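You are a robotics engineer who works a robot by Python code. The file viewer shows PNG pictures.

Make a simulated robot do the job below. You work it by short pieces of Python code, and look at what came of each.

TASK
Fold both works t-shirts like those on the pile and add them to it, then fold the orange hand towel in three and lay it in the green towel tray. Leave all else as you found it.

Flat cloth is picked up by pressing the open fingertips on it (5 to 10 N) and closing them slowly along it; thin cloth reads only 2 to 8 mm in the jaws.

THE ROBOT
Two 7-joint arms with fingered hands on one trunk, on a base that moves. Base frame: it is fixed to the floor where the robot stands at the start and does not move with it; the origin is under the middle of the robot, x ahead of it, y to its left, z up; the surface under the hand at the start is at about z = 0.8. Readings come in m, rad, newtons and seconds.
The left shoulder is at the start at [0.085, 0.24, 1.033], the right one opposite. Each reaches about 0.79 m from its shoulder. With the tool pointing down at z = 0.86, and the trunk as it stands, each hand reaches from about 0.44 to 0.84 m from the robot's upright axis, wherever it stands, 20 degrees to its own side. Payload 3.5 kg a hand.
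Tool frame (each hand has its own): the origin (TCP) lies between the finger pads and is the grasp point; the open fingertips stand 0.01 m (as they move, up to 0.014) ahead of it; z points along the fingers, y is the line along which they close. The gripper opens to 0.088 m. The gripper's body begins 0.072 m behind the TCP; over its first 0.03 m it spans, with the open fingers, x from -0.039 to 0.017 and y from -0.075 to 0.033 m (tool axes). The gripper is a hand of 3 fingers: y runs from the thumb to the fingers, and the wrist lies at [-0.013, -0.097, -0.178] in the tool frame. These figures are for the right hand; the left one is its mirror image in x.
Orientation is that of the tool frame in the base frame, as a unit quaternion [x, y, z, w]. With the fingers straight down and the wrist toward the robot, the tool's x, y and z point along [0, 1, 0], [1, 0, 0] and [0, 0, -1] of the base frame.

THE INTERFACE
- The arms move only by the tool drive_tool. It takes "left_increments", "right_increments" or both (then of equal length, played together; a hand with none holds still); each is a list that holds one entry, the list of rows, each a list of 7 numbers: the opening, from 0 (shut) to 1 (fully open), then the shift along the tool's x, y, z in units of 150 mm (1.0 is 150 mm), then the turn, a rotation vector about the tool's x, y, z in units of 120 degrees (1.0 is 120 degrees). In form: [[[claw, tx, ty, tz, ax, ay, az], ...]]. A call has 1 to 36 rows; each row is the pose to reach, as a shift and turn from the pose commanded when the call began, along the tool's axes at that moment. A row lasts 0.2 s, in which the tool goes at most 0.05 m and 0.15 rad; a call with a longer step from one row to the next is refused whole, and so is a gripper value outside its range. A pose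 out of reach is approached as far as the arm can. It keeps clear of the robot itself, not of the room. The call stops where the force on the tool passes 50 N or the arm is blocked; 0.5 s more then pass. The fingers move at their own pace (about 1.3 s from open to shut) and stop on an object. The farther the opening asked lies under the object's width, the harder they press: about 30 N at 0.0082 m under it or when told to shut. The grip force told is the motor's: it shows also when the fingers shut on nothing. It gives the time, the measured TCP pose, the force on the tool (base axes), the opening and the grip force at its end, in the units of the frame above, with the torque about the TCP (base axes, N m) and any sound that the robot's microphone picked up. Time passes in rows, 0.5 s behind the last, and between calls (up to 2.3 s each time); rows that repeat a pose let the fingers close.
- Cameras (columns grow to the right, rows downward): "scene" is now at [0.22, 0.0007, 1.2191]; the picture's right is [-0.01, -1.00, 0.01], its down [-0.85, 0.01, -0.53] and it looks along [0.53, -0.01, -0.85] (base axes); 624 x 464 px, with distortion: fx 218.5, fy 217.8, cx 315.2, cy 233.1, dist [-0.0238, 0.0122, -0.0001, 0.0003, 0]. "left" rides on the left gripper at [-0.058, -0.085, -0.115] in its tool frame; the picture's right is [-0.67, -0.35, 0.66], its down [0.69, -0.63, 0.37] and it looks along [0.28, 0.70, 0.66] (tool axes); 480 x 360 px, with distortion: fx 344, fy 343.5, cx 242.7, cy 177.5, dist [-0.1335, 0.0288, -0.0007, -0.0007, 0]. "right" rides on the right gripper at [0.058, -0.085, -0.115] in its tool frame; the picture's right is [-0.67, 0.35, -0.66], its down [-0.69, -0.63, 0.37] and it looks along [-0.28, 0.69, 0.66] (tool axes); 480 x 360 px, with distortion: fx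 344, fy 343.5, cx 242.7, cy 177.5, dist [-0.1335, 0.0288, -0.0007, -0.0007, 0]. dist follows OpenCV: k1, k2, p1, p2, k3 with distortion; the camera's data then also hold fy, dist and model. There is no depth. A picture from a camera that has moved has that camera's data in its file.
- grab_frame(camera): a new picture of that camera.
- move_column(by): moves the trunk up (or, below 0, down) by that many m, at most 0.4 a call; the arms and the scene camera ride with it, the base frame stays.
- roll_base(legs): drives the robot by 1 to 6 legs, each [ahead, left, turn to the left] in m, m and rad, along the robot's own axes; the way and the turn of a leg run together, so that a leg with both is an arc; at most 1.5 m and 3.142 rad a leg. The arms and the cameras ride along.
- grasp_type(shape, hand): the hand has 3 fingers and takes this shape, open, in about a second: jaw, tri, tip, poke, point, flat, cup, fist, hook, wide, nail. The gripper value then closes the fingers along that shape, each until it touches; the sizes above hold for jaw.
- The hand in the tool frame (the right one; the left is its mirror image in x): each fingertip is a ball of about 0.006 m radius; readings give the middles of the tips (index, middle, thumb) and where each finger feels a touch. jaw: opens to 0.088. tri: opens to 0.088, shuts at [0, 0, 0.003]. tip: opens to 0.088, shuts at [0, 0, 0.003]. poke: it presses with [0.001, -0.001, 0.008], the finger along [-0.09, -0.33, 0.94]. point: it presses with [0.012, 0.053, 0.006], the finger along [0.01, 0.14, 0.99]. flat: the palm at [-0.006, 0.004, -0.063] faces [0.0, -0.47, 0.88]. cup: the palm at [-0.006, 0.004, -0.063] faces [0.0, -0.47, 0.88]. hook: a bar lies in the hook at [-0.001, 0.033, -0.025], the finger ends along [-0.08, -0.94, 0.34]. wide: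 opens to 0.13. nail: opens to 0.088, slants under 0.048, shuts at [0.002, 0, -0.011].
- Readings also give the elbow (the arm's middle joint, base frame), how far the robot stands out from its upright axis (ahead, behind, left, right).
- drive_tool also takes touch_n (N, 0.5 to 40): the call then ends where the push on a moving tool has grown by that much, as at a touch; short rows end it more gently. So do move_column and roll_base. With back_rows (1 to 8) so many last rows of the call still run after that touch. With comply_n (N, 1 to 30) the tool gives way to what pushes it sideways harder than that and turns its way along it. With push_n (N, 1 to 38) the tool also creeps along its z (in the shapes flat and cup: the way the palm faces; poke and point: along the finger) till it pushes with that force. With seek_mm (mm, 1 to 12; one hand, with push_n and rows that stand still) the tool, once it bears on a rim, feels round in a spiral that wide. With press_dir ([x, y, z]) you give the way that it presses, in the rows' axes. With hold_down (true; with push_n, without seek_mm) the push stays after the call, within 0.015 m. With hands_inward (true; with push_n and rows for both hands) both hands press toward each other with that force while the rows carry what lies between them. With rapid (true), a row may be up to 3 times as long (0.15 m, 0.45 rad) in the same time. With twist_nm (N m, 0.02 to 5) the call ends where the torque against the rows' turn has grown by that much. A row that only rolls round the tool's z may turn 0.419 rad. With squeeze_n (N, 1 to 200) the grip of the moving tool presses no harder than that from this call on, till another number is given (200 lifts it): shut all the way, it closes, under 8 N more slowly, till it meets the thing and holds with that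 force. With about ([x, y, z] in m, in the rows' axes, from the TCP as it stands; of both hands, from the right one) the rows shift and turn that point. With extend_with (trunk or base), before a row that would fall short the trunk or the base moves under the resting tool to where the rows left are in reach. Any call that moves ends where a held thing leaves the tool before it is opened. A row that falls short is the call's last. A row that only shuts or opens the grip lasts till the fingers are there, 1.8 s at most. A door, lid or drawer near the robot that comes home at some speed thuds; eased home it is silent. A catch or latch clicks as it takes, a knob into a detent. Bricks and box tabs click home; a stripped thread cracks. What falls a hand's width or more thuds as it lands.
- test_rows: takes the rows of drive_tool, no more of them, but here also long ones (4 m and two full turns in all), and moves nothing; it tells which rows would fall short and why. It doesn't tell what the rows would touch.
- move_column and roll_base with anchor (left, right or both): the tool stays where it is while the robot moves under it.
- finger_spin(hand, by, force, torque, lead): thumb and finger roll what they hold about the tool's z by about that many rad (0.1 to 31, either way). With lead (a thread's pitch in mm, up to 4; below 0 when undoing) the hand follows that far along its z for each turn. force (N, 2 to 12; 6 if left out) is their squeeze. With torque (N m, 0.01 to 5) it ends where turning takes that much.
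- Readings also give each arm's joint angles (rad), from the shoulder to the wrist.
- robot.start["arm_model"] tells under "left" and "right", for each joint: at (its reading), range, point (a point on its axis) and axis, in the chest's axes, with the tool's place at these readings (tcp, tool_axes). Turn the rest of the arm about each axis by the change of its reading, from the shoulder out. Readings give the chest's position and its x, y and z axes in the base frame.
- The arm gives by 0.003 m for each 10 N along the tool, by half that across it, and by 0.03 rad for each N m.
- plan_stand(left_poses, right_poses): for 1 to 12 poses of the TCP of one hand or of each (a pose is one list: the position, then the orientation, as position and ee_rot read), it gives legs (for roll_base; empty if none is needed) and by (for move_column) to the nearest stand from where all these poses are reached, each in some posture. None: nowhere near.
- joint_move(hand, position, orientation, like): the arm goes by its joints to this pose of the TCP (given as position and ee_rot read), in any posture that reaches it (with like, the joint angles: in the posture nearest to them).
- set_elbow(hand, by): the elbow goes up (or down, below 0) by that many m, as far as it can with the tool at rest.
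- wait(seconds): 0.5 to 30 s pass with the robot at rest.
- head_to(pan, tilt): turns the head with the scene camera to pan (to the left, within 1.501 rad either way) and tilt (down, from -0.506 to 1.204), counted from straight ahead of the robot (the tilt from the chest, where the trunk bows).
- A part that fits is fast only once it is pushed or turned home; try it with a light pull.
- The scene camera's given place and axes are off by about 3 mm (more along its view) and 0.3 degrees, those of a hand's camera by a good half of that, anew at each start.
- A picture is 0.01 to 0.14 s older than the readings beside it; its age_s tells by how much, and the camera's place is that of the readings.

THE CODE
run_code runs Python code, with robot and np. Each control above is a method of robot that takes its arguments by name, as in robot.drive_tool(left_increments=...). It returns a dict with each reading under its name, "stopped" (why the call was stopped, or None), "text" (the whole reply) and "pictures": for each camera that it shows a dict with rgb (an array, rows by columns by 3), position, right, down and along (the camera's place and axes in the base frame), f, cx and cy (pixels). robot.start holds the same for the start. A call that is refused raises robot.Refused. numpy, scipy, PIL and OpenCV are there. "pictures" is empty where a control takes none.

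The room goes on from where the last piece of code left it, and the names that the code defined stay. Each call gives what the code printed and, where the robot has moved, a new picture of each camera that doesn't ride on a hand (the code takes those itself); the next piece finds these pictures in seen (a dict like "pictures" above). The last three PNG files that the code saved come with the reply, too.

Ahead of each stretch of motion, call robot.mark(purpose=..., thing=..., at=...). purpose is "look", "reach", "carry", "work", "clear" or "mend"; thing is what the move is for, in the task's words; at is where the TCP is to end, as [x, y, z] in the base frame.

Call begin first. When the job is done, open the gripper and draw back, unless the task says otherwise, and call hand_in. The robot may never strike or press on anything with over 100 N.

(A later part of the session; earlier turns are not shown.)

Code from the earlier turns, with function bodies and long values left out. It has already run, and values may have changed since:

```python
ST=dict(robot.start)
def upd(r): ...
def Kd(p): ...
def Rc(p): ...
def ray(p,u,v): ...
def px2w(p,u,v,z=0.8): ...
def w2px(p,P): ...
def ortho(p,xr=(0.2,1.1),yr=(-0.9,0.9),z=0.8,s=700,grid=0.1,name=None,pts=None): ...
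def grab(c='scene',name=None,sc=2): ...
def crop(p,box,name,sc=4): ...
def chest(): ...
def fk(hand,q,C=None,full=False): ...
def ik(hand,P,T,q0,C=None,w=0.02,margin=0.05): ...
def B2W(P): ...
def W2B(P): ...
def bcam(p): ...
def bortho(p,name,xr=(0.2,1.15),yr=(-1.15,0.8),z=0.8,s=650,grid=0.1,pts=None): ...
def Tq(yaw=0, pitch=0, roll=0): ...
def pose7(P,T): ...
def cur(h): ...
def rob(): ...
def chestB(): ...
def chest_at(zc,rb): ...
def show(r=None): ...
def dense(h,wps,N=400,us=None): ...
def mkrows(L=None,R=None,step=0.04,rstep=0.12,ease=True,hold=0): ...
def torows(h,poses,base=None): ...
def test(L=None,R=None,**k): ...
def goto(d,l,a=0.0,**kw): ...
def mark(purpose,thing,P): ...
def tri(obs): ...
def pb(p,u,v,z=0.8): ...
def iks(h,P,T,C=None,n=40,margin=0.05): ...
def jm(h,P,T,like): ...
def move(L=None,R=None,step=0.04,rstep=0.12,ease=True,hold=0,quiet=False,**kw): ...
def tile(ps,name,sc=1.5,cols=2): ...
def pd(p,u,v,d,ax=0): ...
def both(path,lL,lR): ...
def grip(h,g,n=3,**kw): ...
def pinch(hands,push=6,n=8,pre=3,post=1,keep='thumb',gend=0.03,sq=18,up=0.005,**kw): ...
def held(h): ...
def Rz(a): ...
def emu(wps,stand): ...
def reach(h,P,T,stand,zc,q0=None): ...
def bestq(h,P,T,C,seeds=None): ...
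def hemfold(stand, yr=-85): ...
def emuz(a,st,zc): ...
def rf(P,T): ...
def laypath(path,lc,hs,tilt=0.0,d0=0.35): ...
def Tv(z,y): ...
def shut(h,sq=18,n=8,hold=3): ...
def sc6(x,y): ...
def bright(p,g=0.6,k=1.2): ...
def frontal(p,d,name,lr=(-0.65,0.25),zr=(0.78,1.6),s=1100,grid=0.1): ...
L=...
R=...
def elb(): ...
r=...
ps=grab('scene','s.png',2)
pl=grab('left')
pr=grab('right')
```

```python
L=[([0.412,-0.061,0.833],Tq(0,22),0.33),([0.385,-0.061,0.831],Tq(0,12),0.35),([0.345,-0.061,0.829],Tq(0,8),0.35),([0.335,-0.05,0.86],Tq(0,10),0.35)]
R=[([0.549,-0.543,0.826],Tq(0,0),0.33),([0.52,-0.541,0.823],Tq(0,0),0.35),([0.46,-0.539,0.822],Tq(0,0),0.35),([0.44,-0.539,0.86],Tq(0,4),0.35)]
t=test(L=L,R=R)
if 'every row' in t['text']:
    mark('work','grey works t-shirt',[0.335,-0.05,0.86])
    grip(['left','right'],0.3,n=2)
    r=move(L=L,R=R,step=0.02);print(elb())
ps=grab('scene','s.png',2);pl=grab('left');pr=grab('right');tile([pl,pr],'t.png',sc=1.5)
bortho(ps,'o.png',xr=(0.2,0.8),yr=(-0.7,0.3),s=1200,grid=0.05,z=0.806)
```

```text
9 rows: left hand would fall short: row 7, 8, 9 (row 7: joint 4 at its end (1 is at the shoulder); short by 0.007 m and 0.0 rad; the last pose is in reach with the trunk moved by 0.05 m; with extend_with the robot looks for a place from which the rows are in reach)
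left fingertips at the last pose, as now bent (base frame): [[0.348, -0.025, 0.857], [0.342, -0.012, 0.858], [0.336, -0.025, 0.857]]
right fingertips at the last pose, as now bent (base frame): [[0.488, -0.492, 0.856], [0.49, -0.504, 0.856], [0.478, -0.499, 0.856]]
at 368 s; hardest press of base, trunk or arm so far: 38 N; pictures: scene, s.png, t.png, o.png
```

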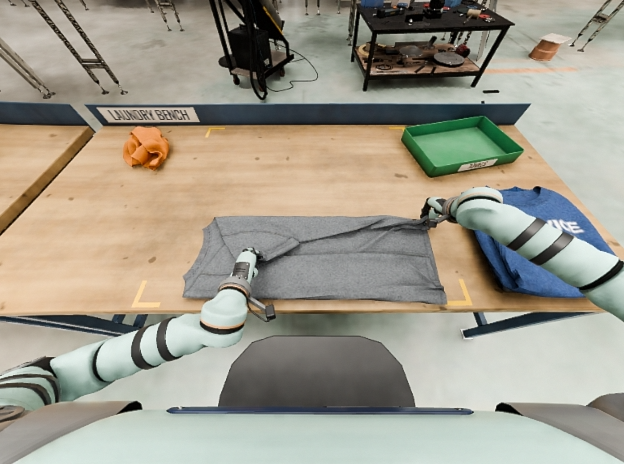

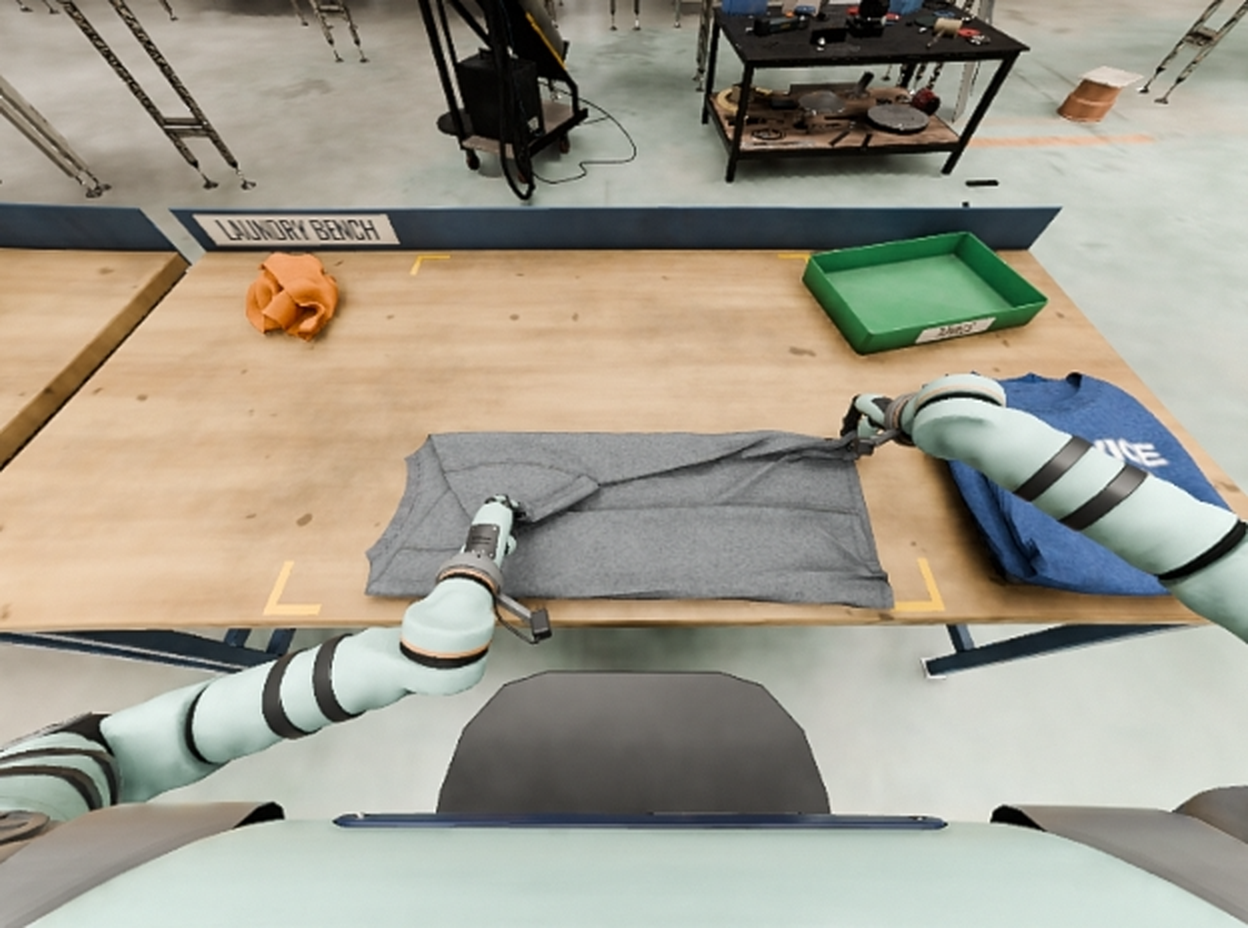

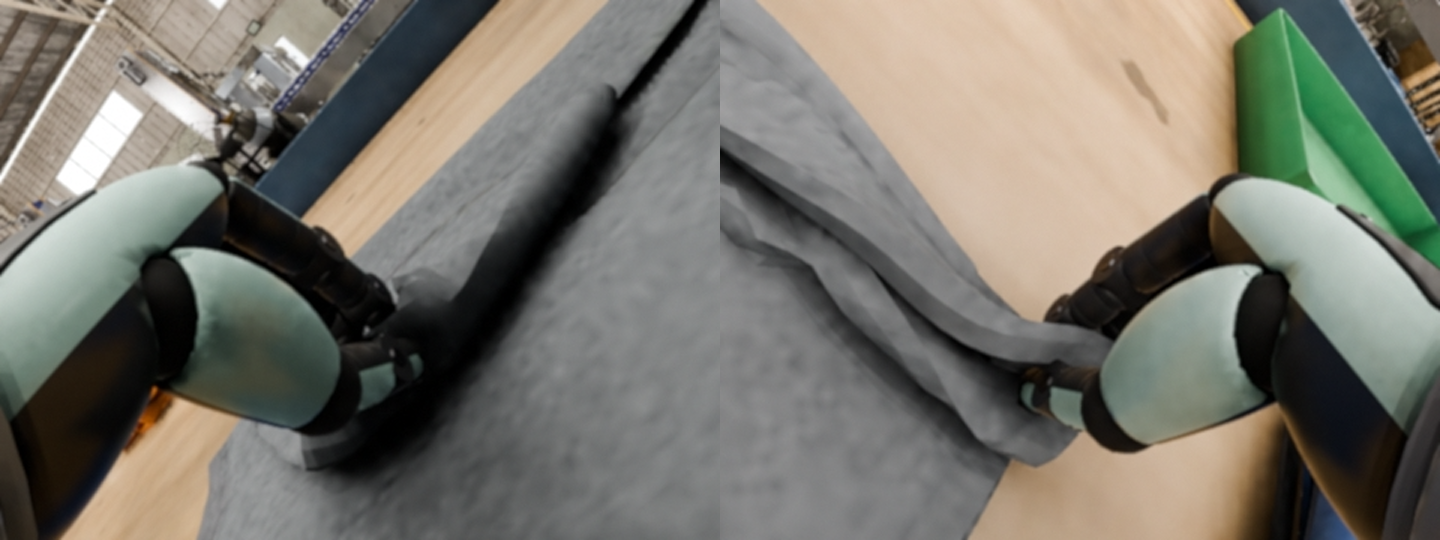

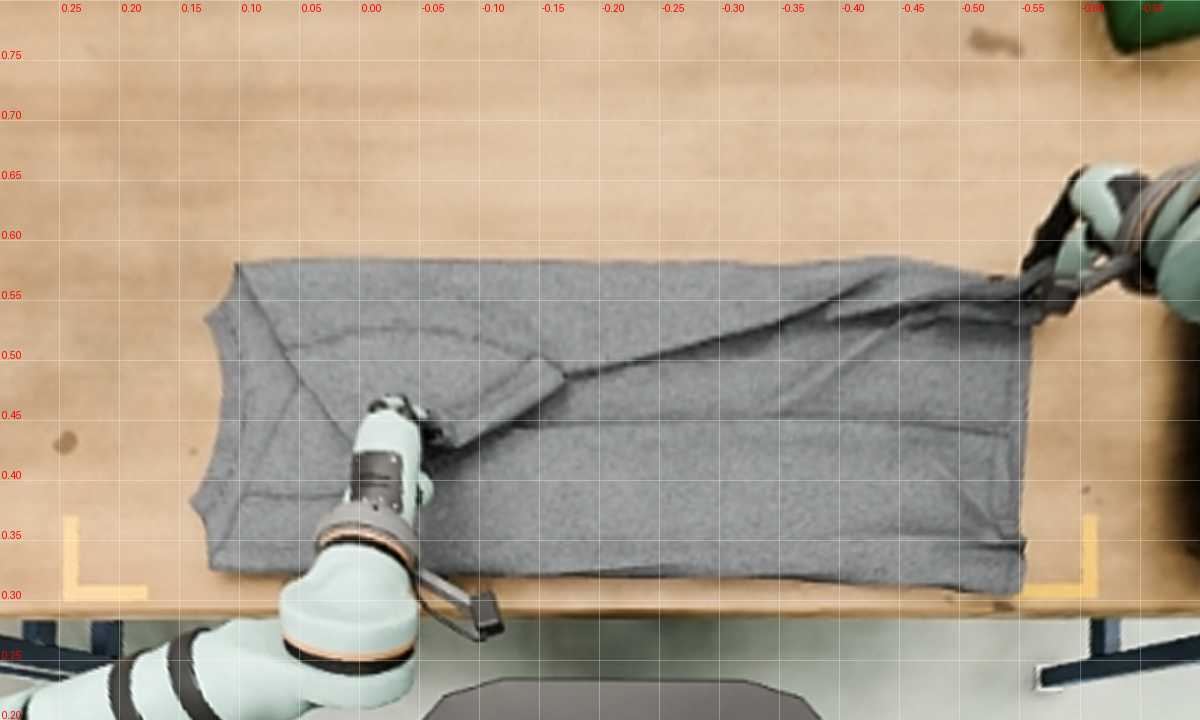

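```python
L=[([0.412,-0.061,0.833],Tq(0,18),0.33),([0.385,-0.061,0.830],Tq(0,6),0.35),([0.345,-0.063,0.828],Tq(0,-3),0.35)]
R=[([0.549,-0.543,0.826],Tq(0,0),0.33),([0.52,-0.541,0.823],Tq(0,0),0.35),([0.46,-0.539,0.822],Tq(0,0),0.35)]
t=test(L=L,R=R)
if 'every row' in t['text']:
    mark('work','grey works t-shirt',[0.345,-0.063,0.828])
    grip(['left','right'],0.3,n=2)
    r=move(L=L,R=R,step=0.02);print(elb())
    if not r['bad']:
        mark('clear','grey works t-shirt',[0.345,-0.063,0.92])
        r=upd(robot.move_column(by=0.09));show(r)
    ps=grab('scene','s.png',2);pl=grab('left');pr=grab('right');tile([pl,pr],'t.png',sc=1.5)
    bortho(ps,'o.png',xr=(0.2,0.8),yr=(-0.7,0.3),s=1200,grid=0.05,z=0.806)
```

```text
8 rows: every row is in reach
left fingertips at the last pose, as now bent (base frame): [[0.358, -0.037, 0.823], [0.352, -0.025, 0.825], [0.347, -0.037, 0.826]]
right fingertips at the last pose, as now bent (base frame): [[0.508, -0.491, 0.817], [0.51, -0.502, 0.817], [0.498, -0.497, 0.818]]
t=371.7 stopped=None rob=[ 0.0474 -0.2184 -0.0013] chestz=1.175 out=[0.469, 0.245, 0.487, 0.592]
 left: P=[ 0.3454 -0.0637  0.8284] z=[-0.05 -0.   -1.  ] y=[ 1.   -0.   -0.05] w=0.0304 ff=0.0 F=[0.5, 0.7, 0.7] q=[0.171, 0.684, -0.775, 2.503, 0.709, -2.072, 1.73]
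 right: P=[ 0.4606 -0.5384  0.8217] z=[-0.    0.01 -1.  ] y=[ 1.  0. -0.] w=0.0317 ff=0.0 F=[0.0, -0.4, -0.7] q=[0.251, 1.25, -0.579, 2.143, 0.827, -1.154, 1.333]
  >> left joints allow a turn about the tool's z of: [5.585, -1.047]
  >> right joints allow a turn about the tool's z of: [1.222, -0.524]
  >> hardest press of base, trunk or arm so far: 38 N
  >> stops so far: 1
[[0.139, 0.196, 0.926], [0.149, -0.731, 1.064]]
t=373.4 stopped=None rob=[ 0.0474 -0.2184 -0.0013] chestz=1.264 out=[0.469, 0.245, 0.338, 0.58]
 left: P=[ 0.3441 -0.0635  0.9158] z=[-0.05 -0.   -1.  ] y=[ 1.   -0.   -0.05] w=0.0304 ff=0.1 F=[-0.2, -0.5, -0.3] q=[-0.175, 0.155, -0.433, 2.409, 0.466, -1.955, 1.007]
 right: P=[ 0.4597 -0.5399  0.9081] z=[ 0.01  0.01 -1.  ] y=[ 1.   -0.    0.01] w=0.0317 ff=0.0 F=[-0.1, -0.1, -0.1] q=[0.199, 1.115, -0.522, 2.049, 0.866, -1.197, 1.197]
  >> hardest press of base, trunk or arm so far: 38 N
  >> stops so far: 1
at 373 s; hardest press of base, trunk or arm so far: 38 N; pictures: scene, s.png, t.png, o.png
```

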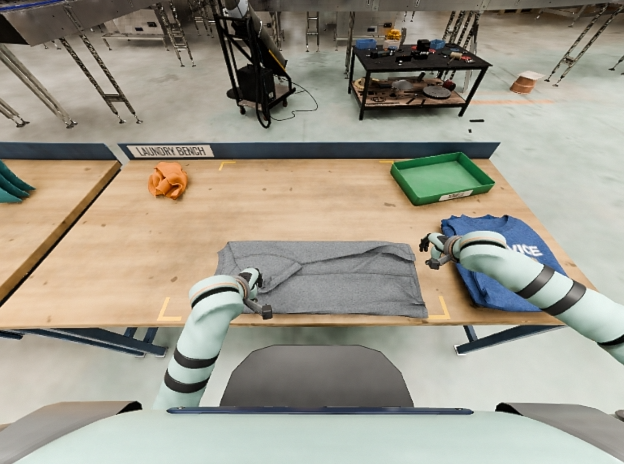

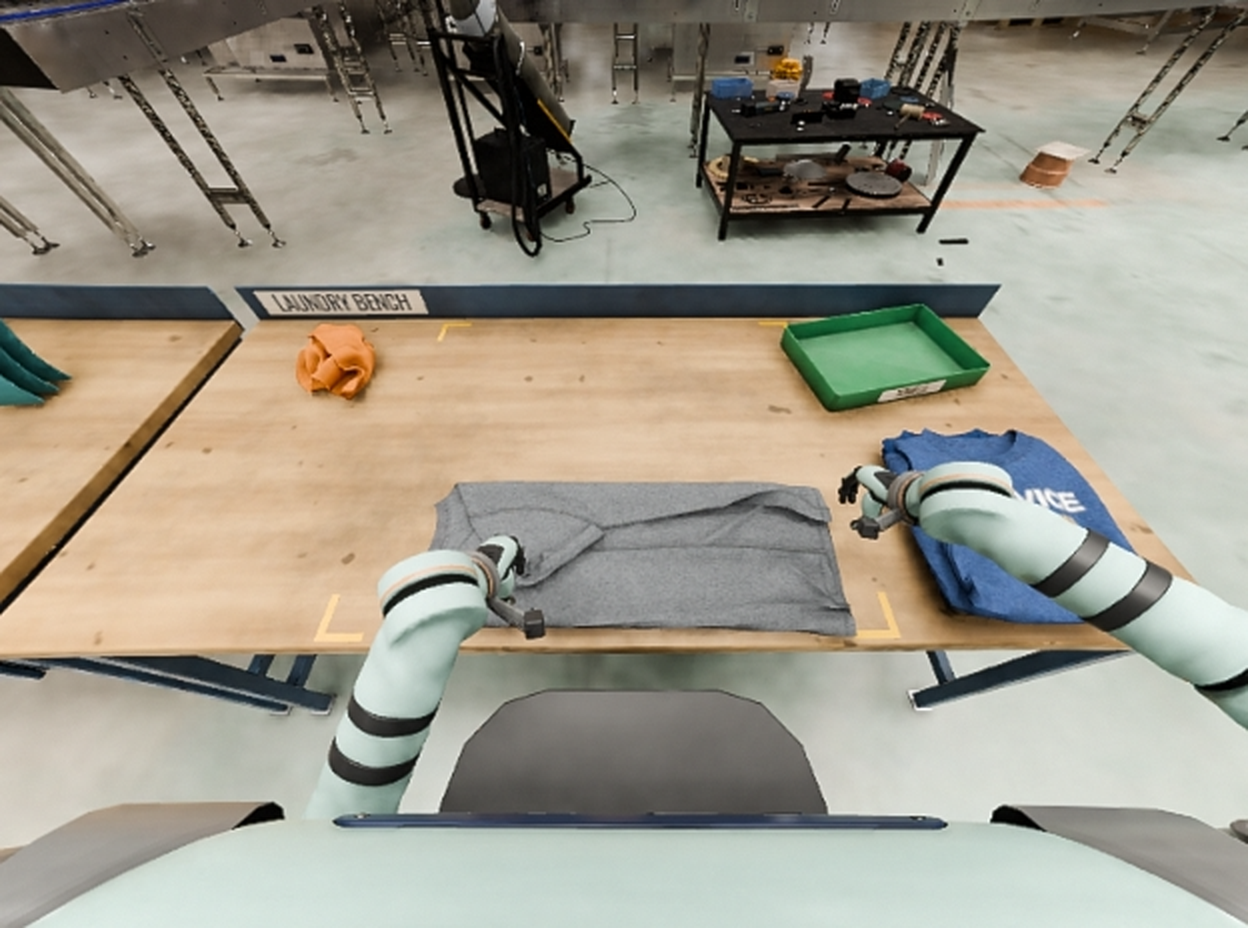

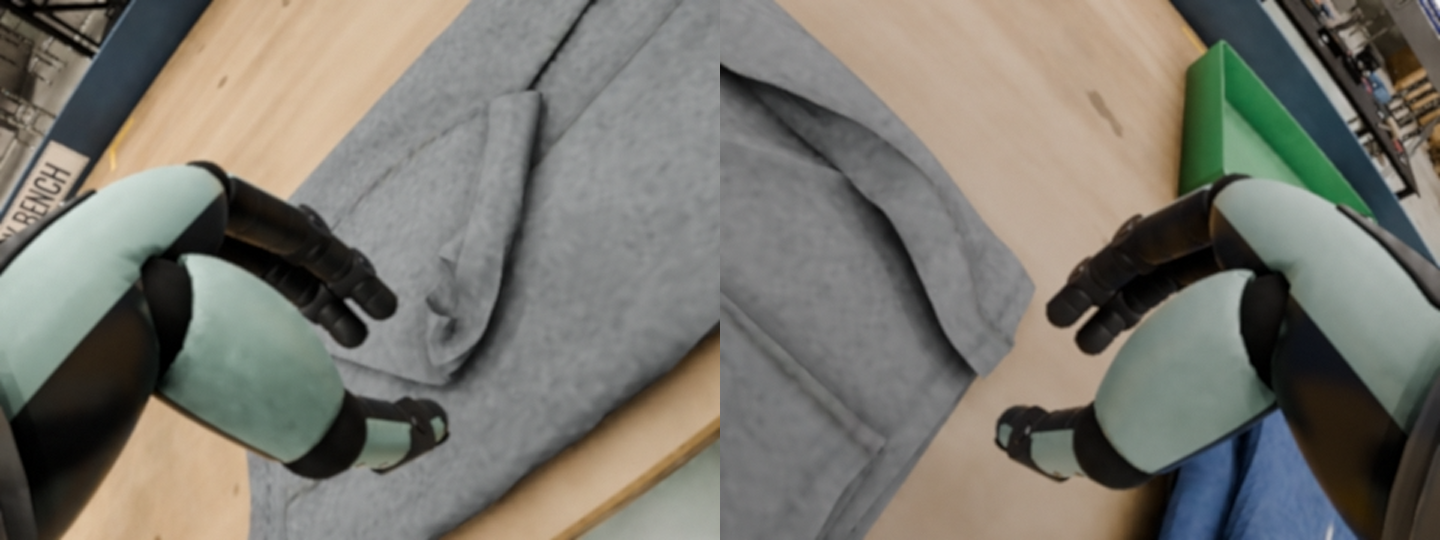

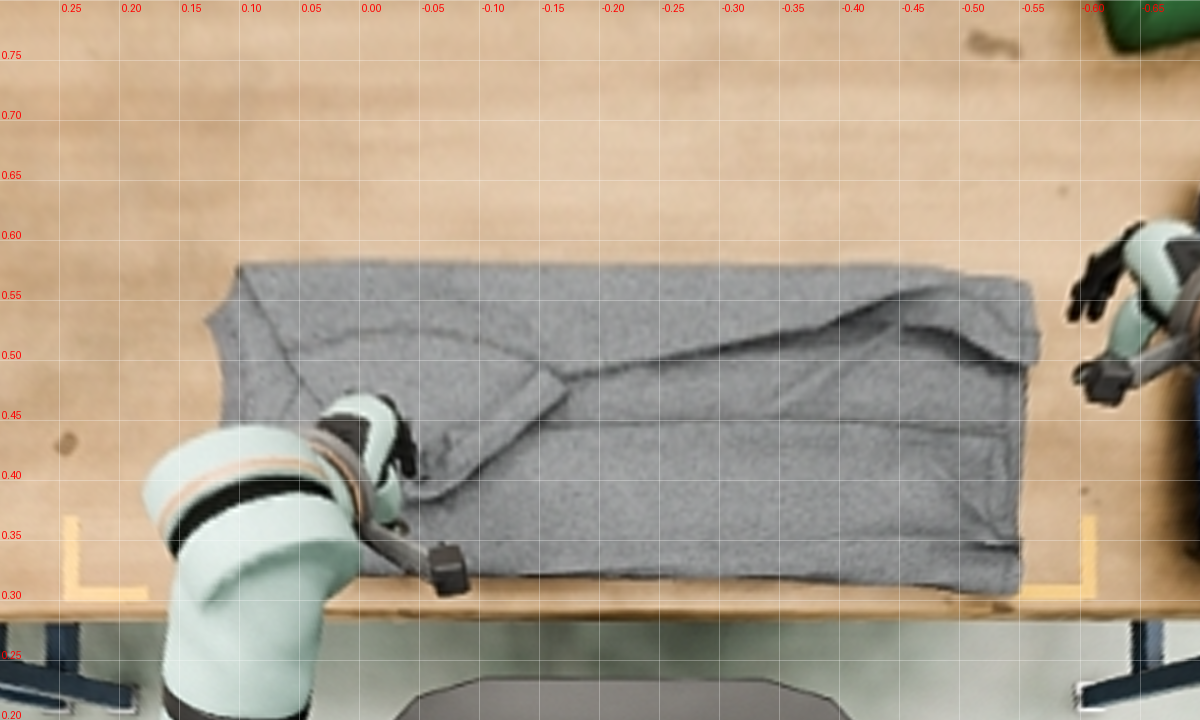

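```python
stand=(0.015,-0.09,np.radians(-60))
PL=np.array([0.538,-0.518,0.975]);PR=np.array([0.338,-0.512,0.975])
wl=emu([(PL,Tq(-90),0.58)],stand);wr=emu([(PR,Tq(-90),0.58)],stand)
print(wl[0][0],wr[0][0])
L=[([0.48,-0.01,0.965],Tq(-12,4),0.5)]+wl
R=[([0.52,-0.38,0.965],Tq(-12,0),0.5)]+wr
t=test(L=L,R=R)
if 'every row' in t['text']:
    mark('reach','grey works t-shirt',[0.538,-0.518,0.89])
    r=move(L=L,R=R,step=0.045);print(elb())
    if not r['bad']:
        r=goto(*stand);show(r)
        if not r['stopped']:
            r=upd(robot.move_column(by=-0.08));show(r);print(elb())
    ps=grab('scene','s.png',2);pl=grab('left');pr=grab('right');tile([pl,pr],'t.png',sc=1.5)
    bortho(ps,'o.png',xr=(0.2,0.8),yr=(-0.7,0.3),s=1200,grid=0.05,z=0.806)
```

```text
[0.6799 0.0197 0.975 ] [ 0.5745 -0.1504  0.975 ]
13 rows: every row is in reach
left fingertips at the last pose, as now bent (base frame): [[0.693, 0.067, 0.972], [0.699, 0.08, 0.972], [0.656, 0.089, 0.973]]
right fingertips at the last pose, as now bent (base frame): [[0.606, -0.101, 0.972], [0.6, -0.114, 0.972], [0.565, -0.088, 0.973]]
t=377.0 stopped=None rob=[ 0.0474 -0.2184 -0.0013] chestz=1.264 out=[0.695, 0.245, 0.39, 0.312]
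 left: P=[0.6804 0.0214 0.9744] z=[-0.01 -0.   -1.  ] y=[ 0.87 -0.5  -0.  ] w=0.0492 ff=0.1 F=[0.2, -0.1, 0.0] q=[0.853, 0.426, -0.115, 1.065, 1.15, -1.477, 0.044]
 right: P=[ 0.5731 -0.1483  0.9757] z=[-0. -0. -1.] y=[ 0.87 -0.49 -0.  ] w=0.0488 ff=0.0 F=[0.0, 0.5, 1.0] q=[1.141, -0.075, -0.873, 1.049, 0.908, -2.135, 2.264]
  >> left joints allow a turn about the tool's z of: [0.524, -1.047]
  >> right joints allow a turn about the tool's z of: [0.349, -2.443]
  >> hardest press of base, trunk or arm so far: 38 N
  >> stops so far: 1
[[0.32, 0.105, 1.104], [0.335, -0.358, 1.134]]
t=380.4 stopped=None rob=[ 0.0131 -0.0893 -1.0403] chestz=1.265 out=[0.695, 0.251, 0.391, 0.311]
 left: P=[ 0.5415 -0.5165  0.9751] z=[-0.    0.01 -1.  ] y=[ 0.02 -1.   -0.01] w=0.0492 ff=0.0 F=[-0.5, -1.1, -0.2] q=[0.853, 0.426, -0.115, 1.065, 1.15, -1.477, 0.045]
 right: P=[ 0.3396 -0.5091  0.9754] z=[-0.01 -0.   -1.  ] y=[ 0.02 -1.    0.  ] w=0.0488 ff=0.0 F=[-0.3, 0.2, 0.6] q=[1.141, -0.075, -0.873, 1.049, 0.909, -2.135, 2.264]
  >> hardest press of base, trunk or arm so far: 38 N
  >> stops so far: 1
t=382.0 stopped=None rob=[ 0.0132 -0.0894 -1.0403] chestz=1.183 out=[0.695, 0.251, 0.427, 0.309]
 left: P=[ 0.5404 -0.5159  0.8948] z=[-0.    0.01 -1.  ] y=[ 0.01 -1.   -0.01] w=0.0492 ff=0.1 F=[0.7, -0.1, -1.3] q=[0.857, 0.552, -0.241, 1.223, 1.255, -1.468, 0.175]
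 right: P=[ 0.3405 -0.509   0.8962] z=[-0.01 -0.   -1.  ] y=[ 0.02 -1.    0.  ] w=0.0488 ff=0.1 F=[0.2, -0.9, 0.6] q=[1.208, -0.005, -0.946, 1.18, 1.059, -2.255, 2.416]
  >> hardest press of base, trunk or arm so far: 38 N
  >> stops so far: 1
[[0.459, -0.153, 1.017], [0.039, -0.437, 1.05]]
at 382 s; hardest press of base, trunk or arm so far: 38 N; pictures: scene, s.png, t.png, o.png
```

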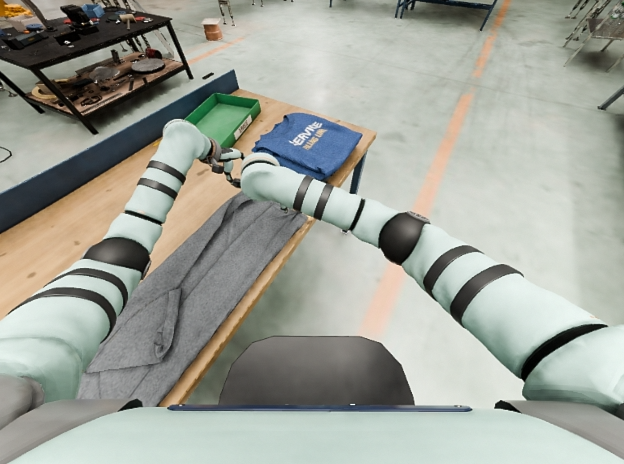

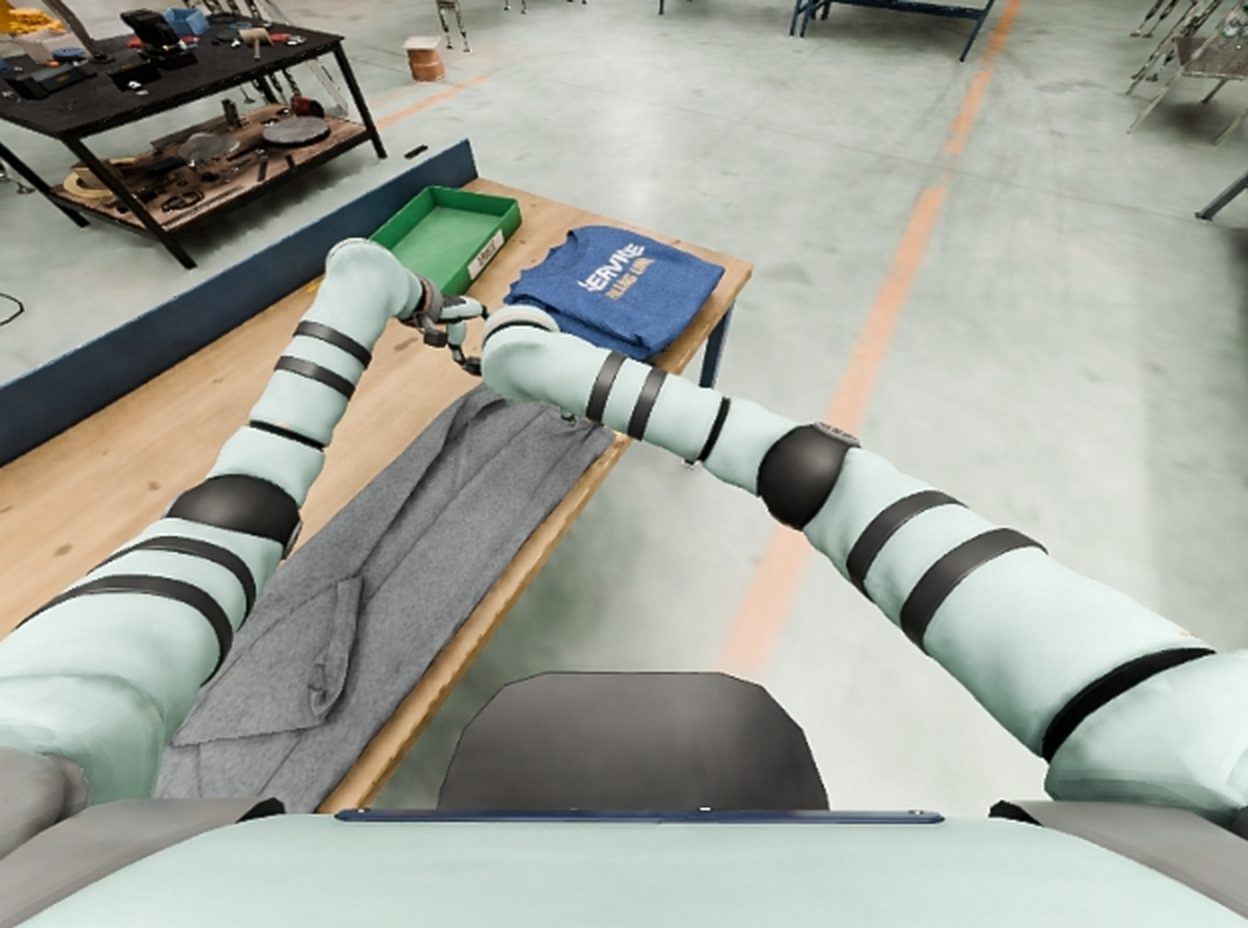

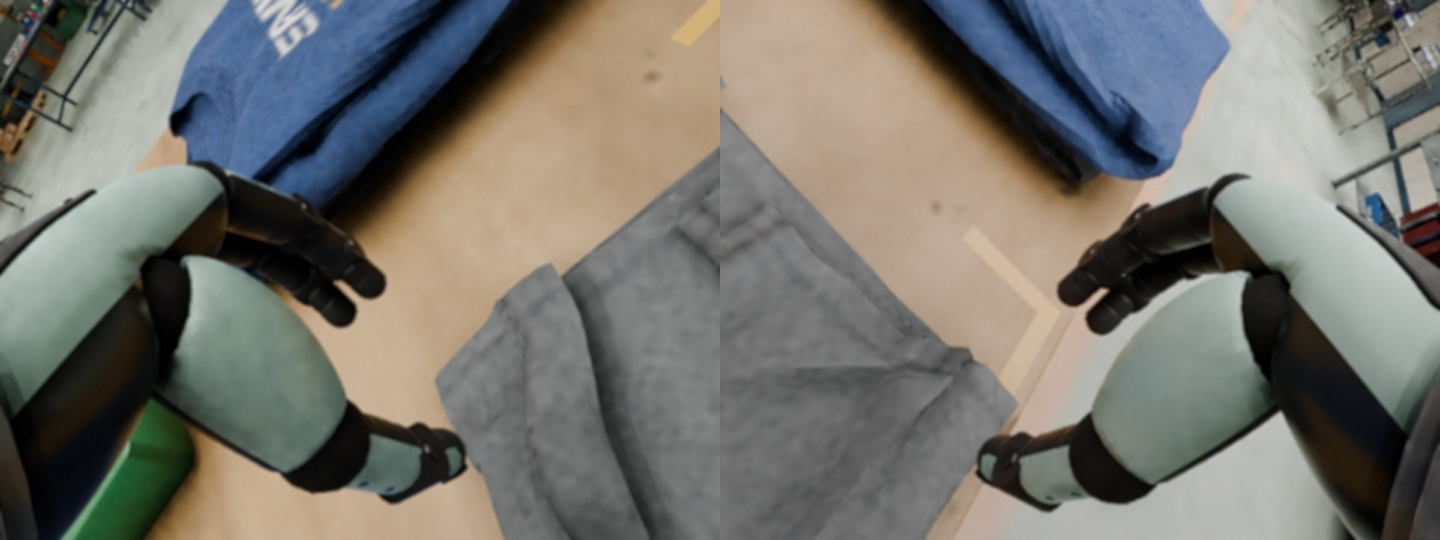

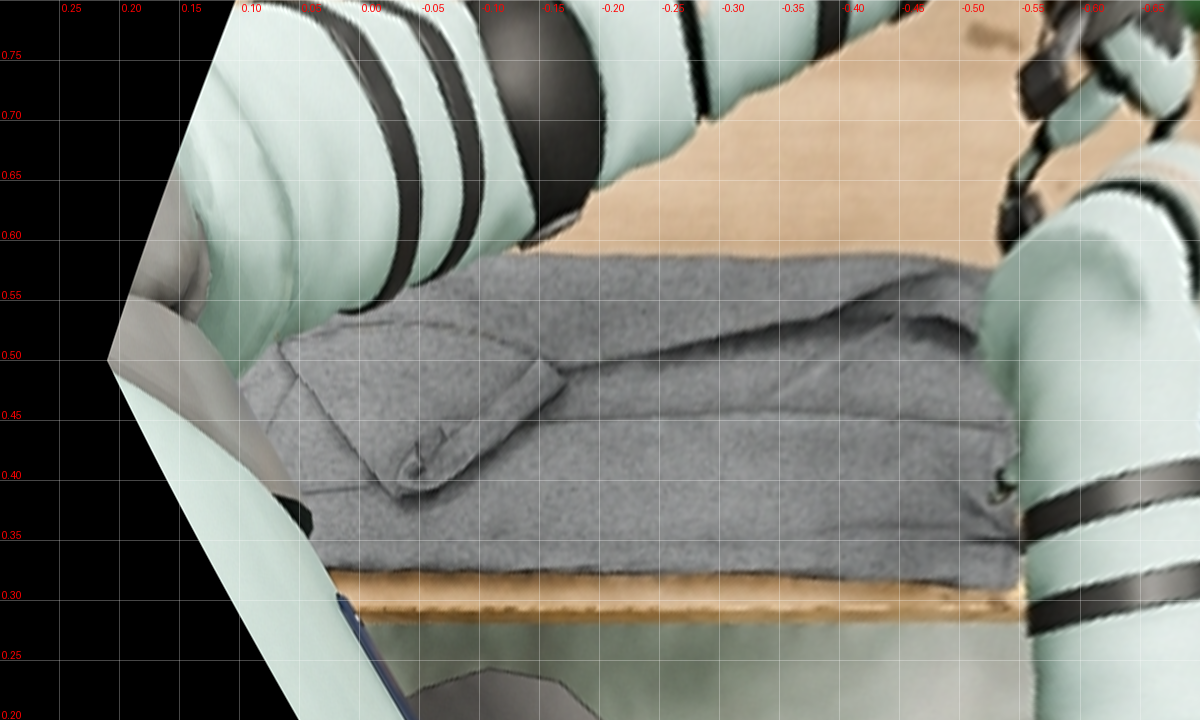

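```python
bortho(pl,'o.png',xr=(0.40,0.62),yr=(-0.62,-0.42),z=0.809,s=3000,grid=0.02)
bortho(pr,'o2.png',xr=(0.26,0.48),yr=(-0.62,-0.42),z=0.809,s=3000,grid=0.02)
print(tri([(pl,678/1.5,228/1.5),(pr,(790-720)/1.5,222/1.5)]))
```

```text
(array([ 0.4385, -0.5484,  0.775 ]), [0.9, 0.8])
at 382 s; hardest press of base, trunk or arm so far: 38 N; pictures: o.png, o2.png
```

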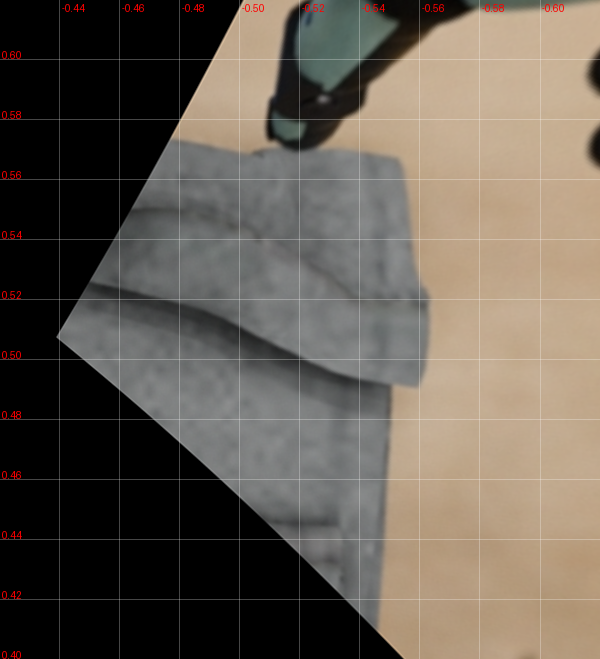

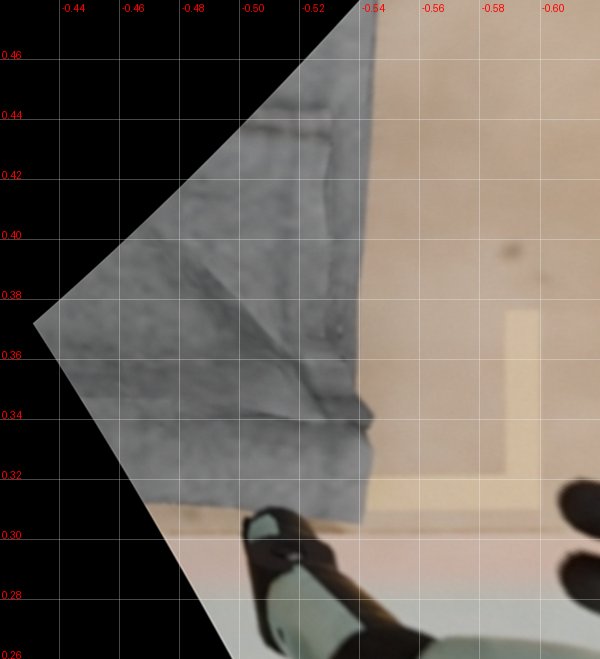

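```python
L=[([0.54,-0.531,0.845],Tq(-90,-2),0.57),([0.54,-0.531,0.818],Tq(-90,-3),0.57)]
R=[([0.334,-0.518,0.845],Tq(-90,-2),0.57),([0.334,-0.518,0.818],Tq(-90,-3),0.57)]
t=test(L=L,R=R)
if 'every row' in t['text']:
    mark('reach','grey works t-shirt',[0.54,-0.531,0.818])
    r=move(L=L,R=R,step=0.025)
    if not r['bad']:
        mark('work','grey works t-shirt',[0.54,-0.507,0.814])
        r=pinch(['left','right'],push=7,n=8,pre=3,keep='thumb',sq=20)
        print(held('left'));print(held('right'));print(elb())
    pl=grab('left');pr=grab('right');tile([pl,pr],'t.png',sc=1.5)
```

```text
2 rows: every row is in reach
left fingertips at the last pose, as now bent (base frame): [[0.581, -0.513, 0.814], [0.596, -0.511, 0.814], [0.581, -0.45, 0.818]]
right fingertips at the last pose, as now bent (base frame): [[0.386, -0.517, 0.813], [0.372, -0.518, 0.813], [0.375, -0.455, 0.817]]
t=384.1 stopped=None rob=[ 0.0131 -0.0893 -1.0403] chestz=1.183 out=[0.708, 0.251, 0.393, 0.31]
 left: P=[ 0.5385 -0.5309  0.8197] z=[ 0.    0.05 -1.  ] y=[ 0.   -1.   -0.05] w=0.0492 ff=0.0 F=[-0.5, -0.7, -0.4] q=[0.89, 0.45, -0.286, 0.932, 1.161, -1.25, -0.042]
 right: P=[ 0.333  -0.5172  0.8168] z=[-0.    0.05 -1.  ] y=[ 0.   -1.   -0.05] w=0.0488 ff=0.0 F=[0.8, -0.3, 0.0] q=[1.147, -0.016, -1.042, 1.009, 0.923, -1.934, 2.29]
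  >> left joints allow a turn about the tool's z of: [0.349, -1.745]
  >> right joints allow a turn about the tool's z of: [0.349, -2.269]
  >> hardest press of base, trunk or arm so far: 38 N
  >> stops so far: 1
closed: [('left', 0.0089, 19.9, [-1.4, -0.9, 8.2], array([ 0.5377, -0.5068,  0.8113])), ('right', 0.0095, 20.1, [-0.3, -2.1, 7.7], array([ 0.3317, -0.4943,  0.8103]))] None
left: w=0.0089 ff=19.9 gap=0.0122 tips=[[-0.0019, 0.0094, 0.0023], [0.0092, 0.0081, 0.002], [-0.0003, -0.0034, -0.0016]]
right: w=0.0095 ff=20.1 gap=0.0143 tips=[[0.0046, 0.0105, 0.0033], [-0.0099, 0.0091, 0.0016], [0.0025, -0.0045, 0.0001]]
[[0.442, -0.15, 0.996], [0.034, -0.419, 1.023]]
at 387 s; hardest press of base, trunk or arm so far: 38 N; pictures: scene, t.png
```

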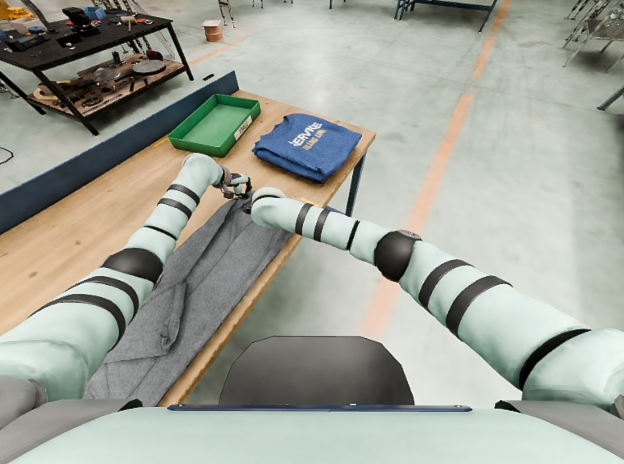

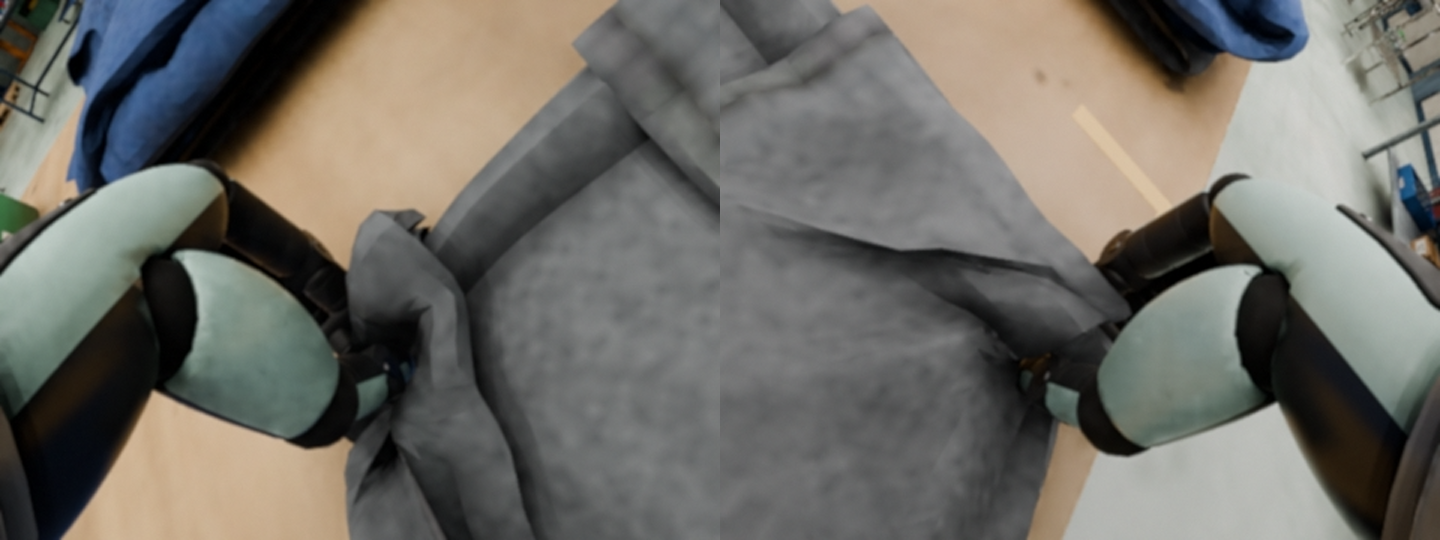

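```python
for dx in (0.13,0.11,0.09):
    L=[([0.54,-0.507+0.3*dx,0.86],Tq(-90,0)),([0.544,-0.507+0.7*dx,0.935],Tq(-90,5)),([0.548,-0.507+dx,0.995],Tq(-90,10))]
    R=[([0.334,-0.496+0.3*dx,0.86],Tq(-90,0)),([0.338,-0.498+0.7*dx,0.935],Tq(-88,3)),([0.342,-0.50+dx,0.995],Tq(-86,6))]
    t=test(L=L,R=R)
    if 'every row' in t['text']: break
else: raise SystemExit
mark('work','grey works t-shirt',[0.55,0.05,0.84])
r=move(L=L,R=R,step=0.03);print(elb());print(held('left'));print(held('right'))
ps=grab('scene','s.png',2);pl=grab('left');pr=grab('right');tile([pl,pr],'t.png',sc=1.5)
bortho(ps,'o.png',xr=(0.2,0.8),yr=(-0.7,0.3),s=1200,grid=0.05,z=0.806)
```

```text
8 rows: every row is in reach
left fingertips at the last pose, as now bent (base frame): [[0.58, -0.338, 0.991], [0.59, -0.336, 0.991], [0.58, -0.325, 0.992]]
right fingertips at the last pose, as now bent (base frame): [[0.383, -0.349, 0.992], [0.368, -0.351, 0.992], [0.377, -0.334, 0.994]]
t=390.0 stopped=None rob=[ 0.0131 -0.0894 -1.0403] chestz=1.183 out=[0.564, 0.251, 0.538, 0.311]
 left: P=[ 0.5495 -0.3785  0.9915] z=[ 0.   -0.17 -0.99] y=[-0.   -0.99  0.17] w=0.0088 ff=20.3 F=[0.0, 0.7, -0.8] q=[0.48, 0.885, 0.033, 1.855, 1.585, -1.56, 0.323]
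 right: P=[ 0.3428 -0.371   0.9931] z=[ 0.01 -0.09 -1.  ] y=[ 0.07 -0.99  0.09] w=0.009 ff=19.9 F=[0.2, -0.7, -0.1] q=[1.972, 0.017, -1.562, 1.445, 1.976, -2.128, 3.018]
  >> left joints allow a turn about the tool's z of: [1.92, -1.571]
  >> right joints allow a turn about the tool's z of: [0.0, -3.491]
  >> hardest press of base, trunk or arm so far: 38 N
  >> stops so far: 1
[[0.502, -0.006, 1.018], [0.095, -0.418, 1.251]]
left: w=0.0088 ff=20.3 gap=0.0112 tips=[[-0.001, 0.0091, 0.0022], [0.0092, 0.0081, 0.002], [0.0003, -0.0026, -0.0005]]
right: w=0.009 ff=19.9 gap=0.0140 tips=[[0.0014, 0.0106, 0.0029], [-0.0091, 0.0073, 0.0026], [0.0014, -0.005, 0.0007]]
at 390 s; hardest press of base, trunk or arm so far: 38 N; pictures: scene, s.png, t.png, o.png
```

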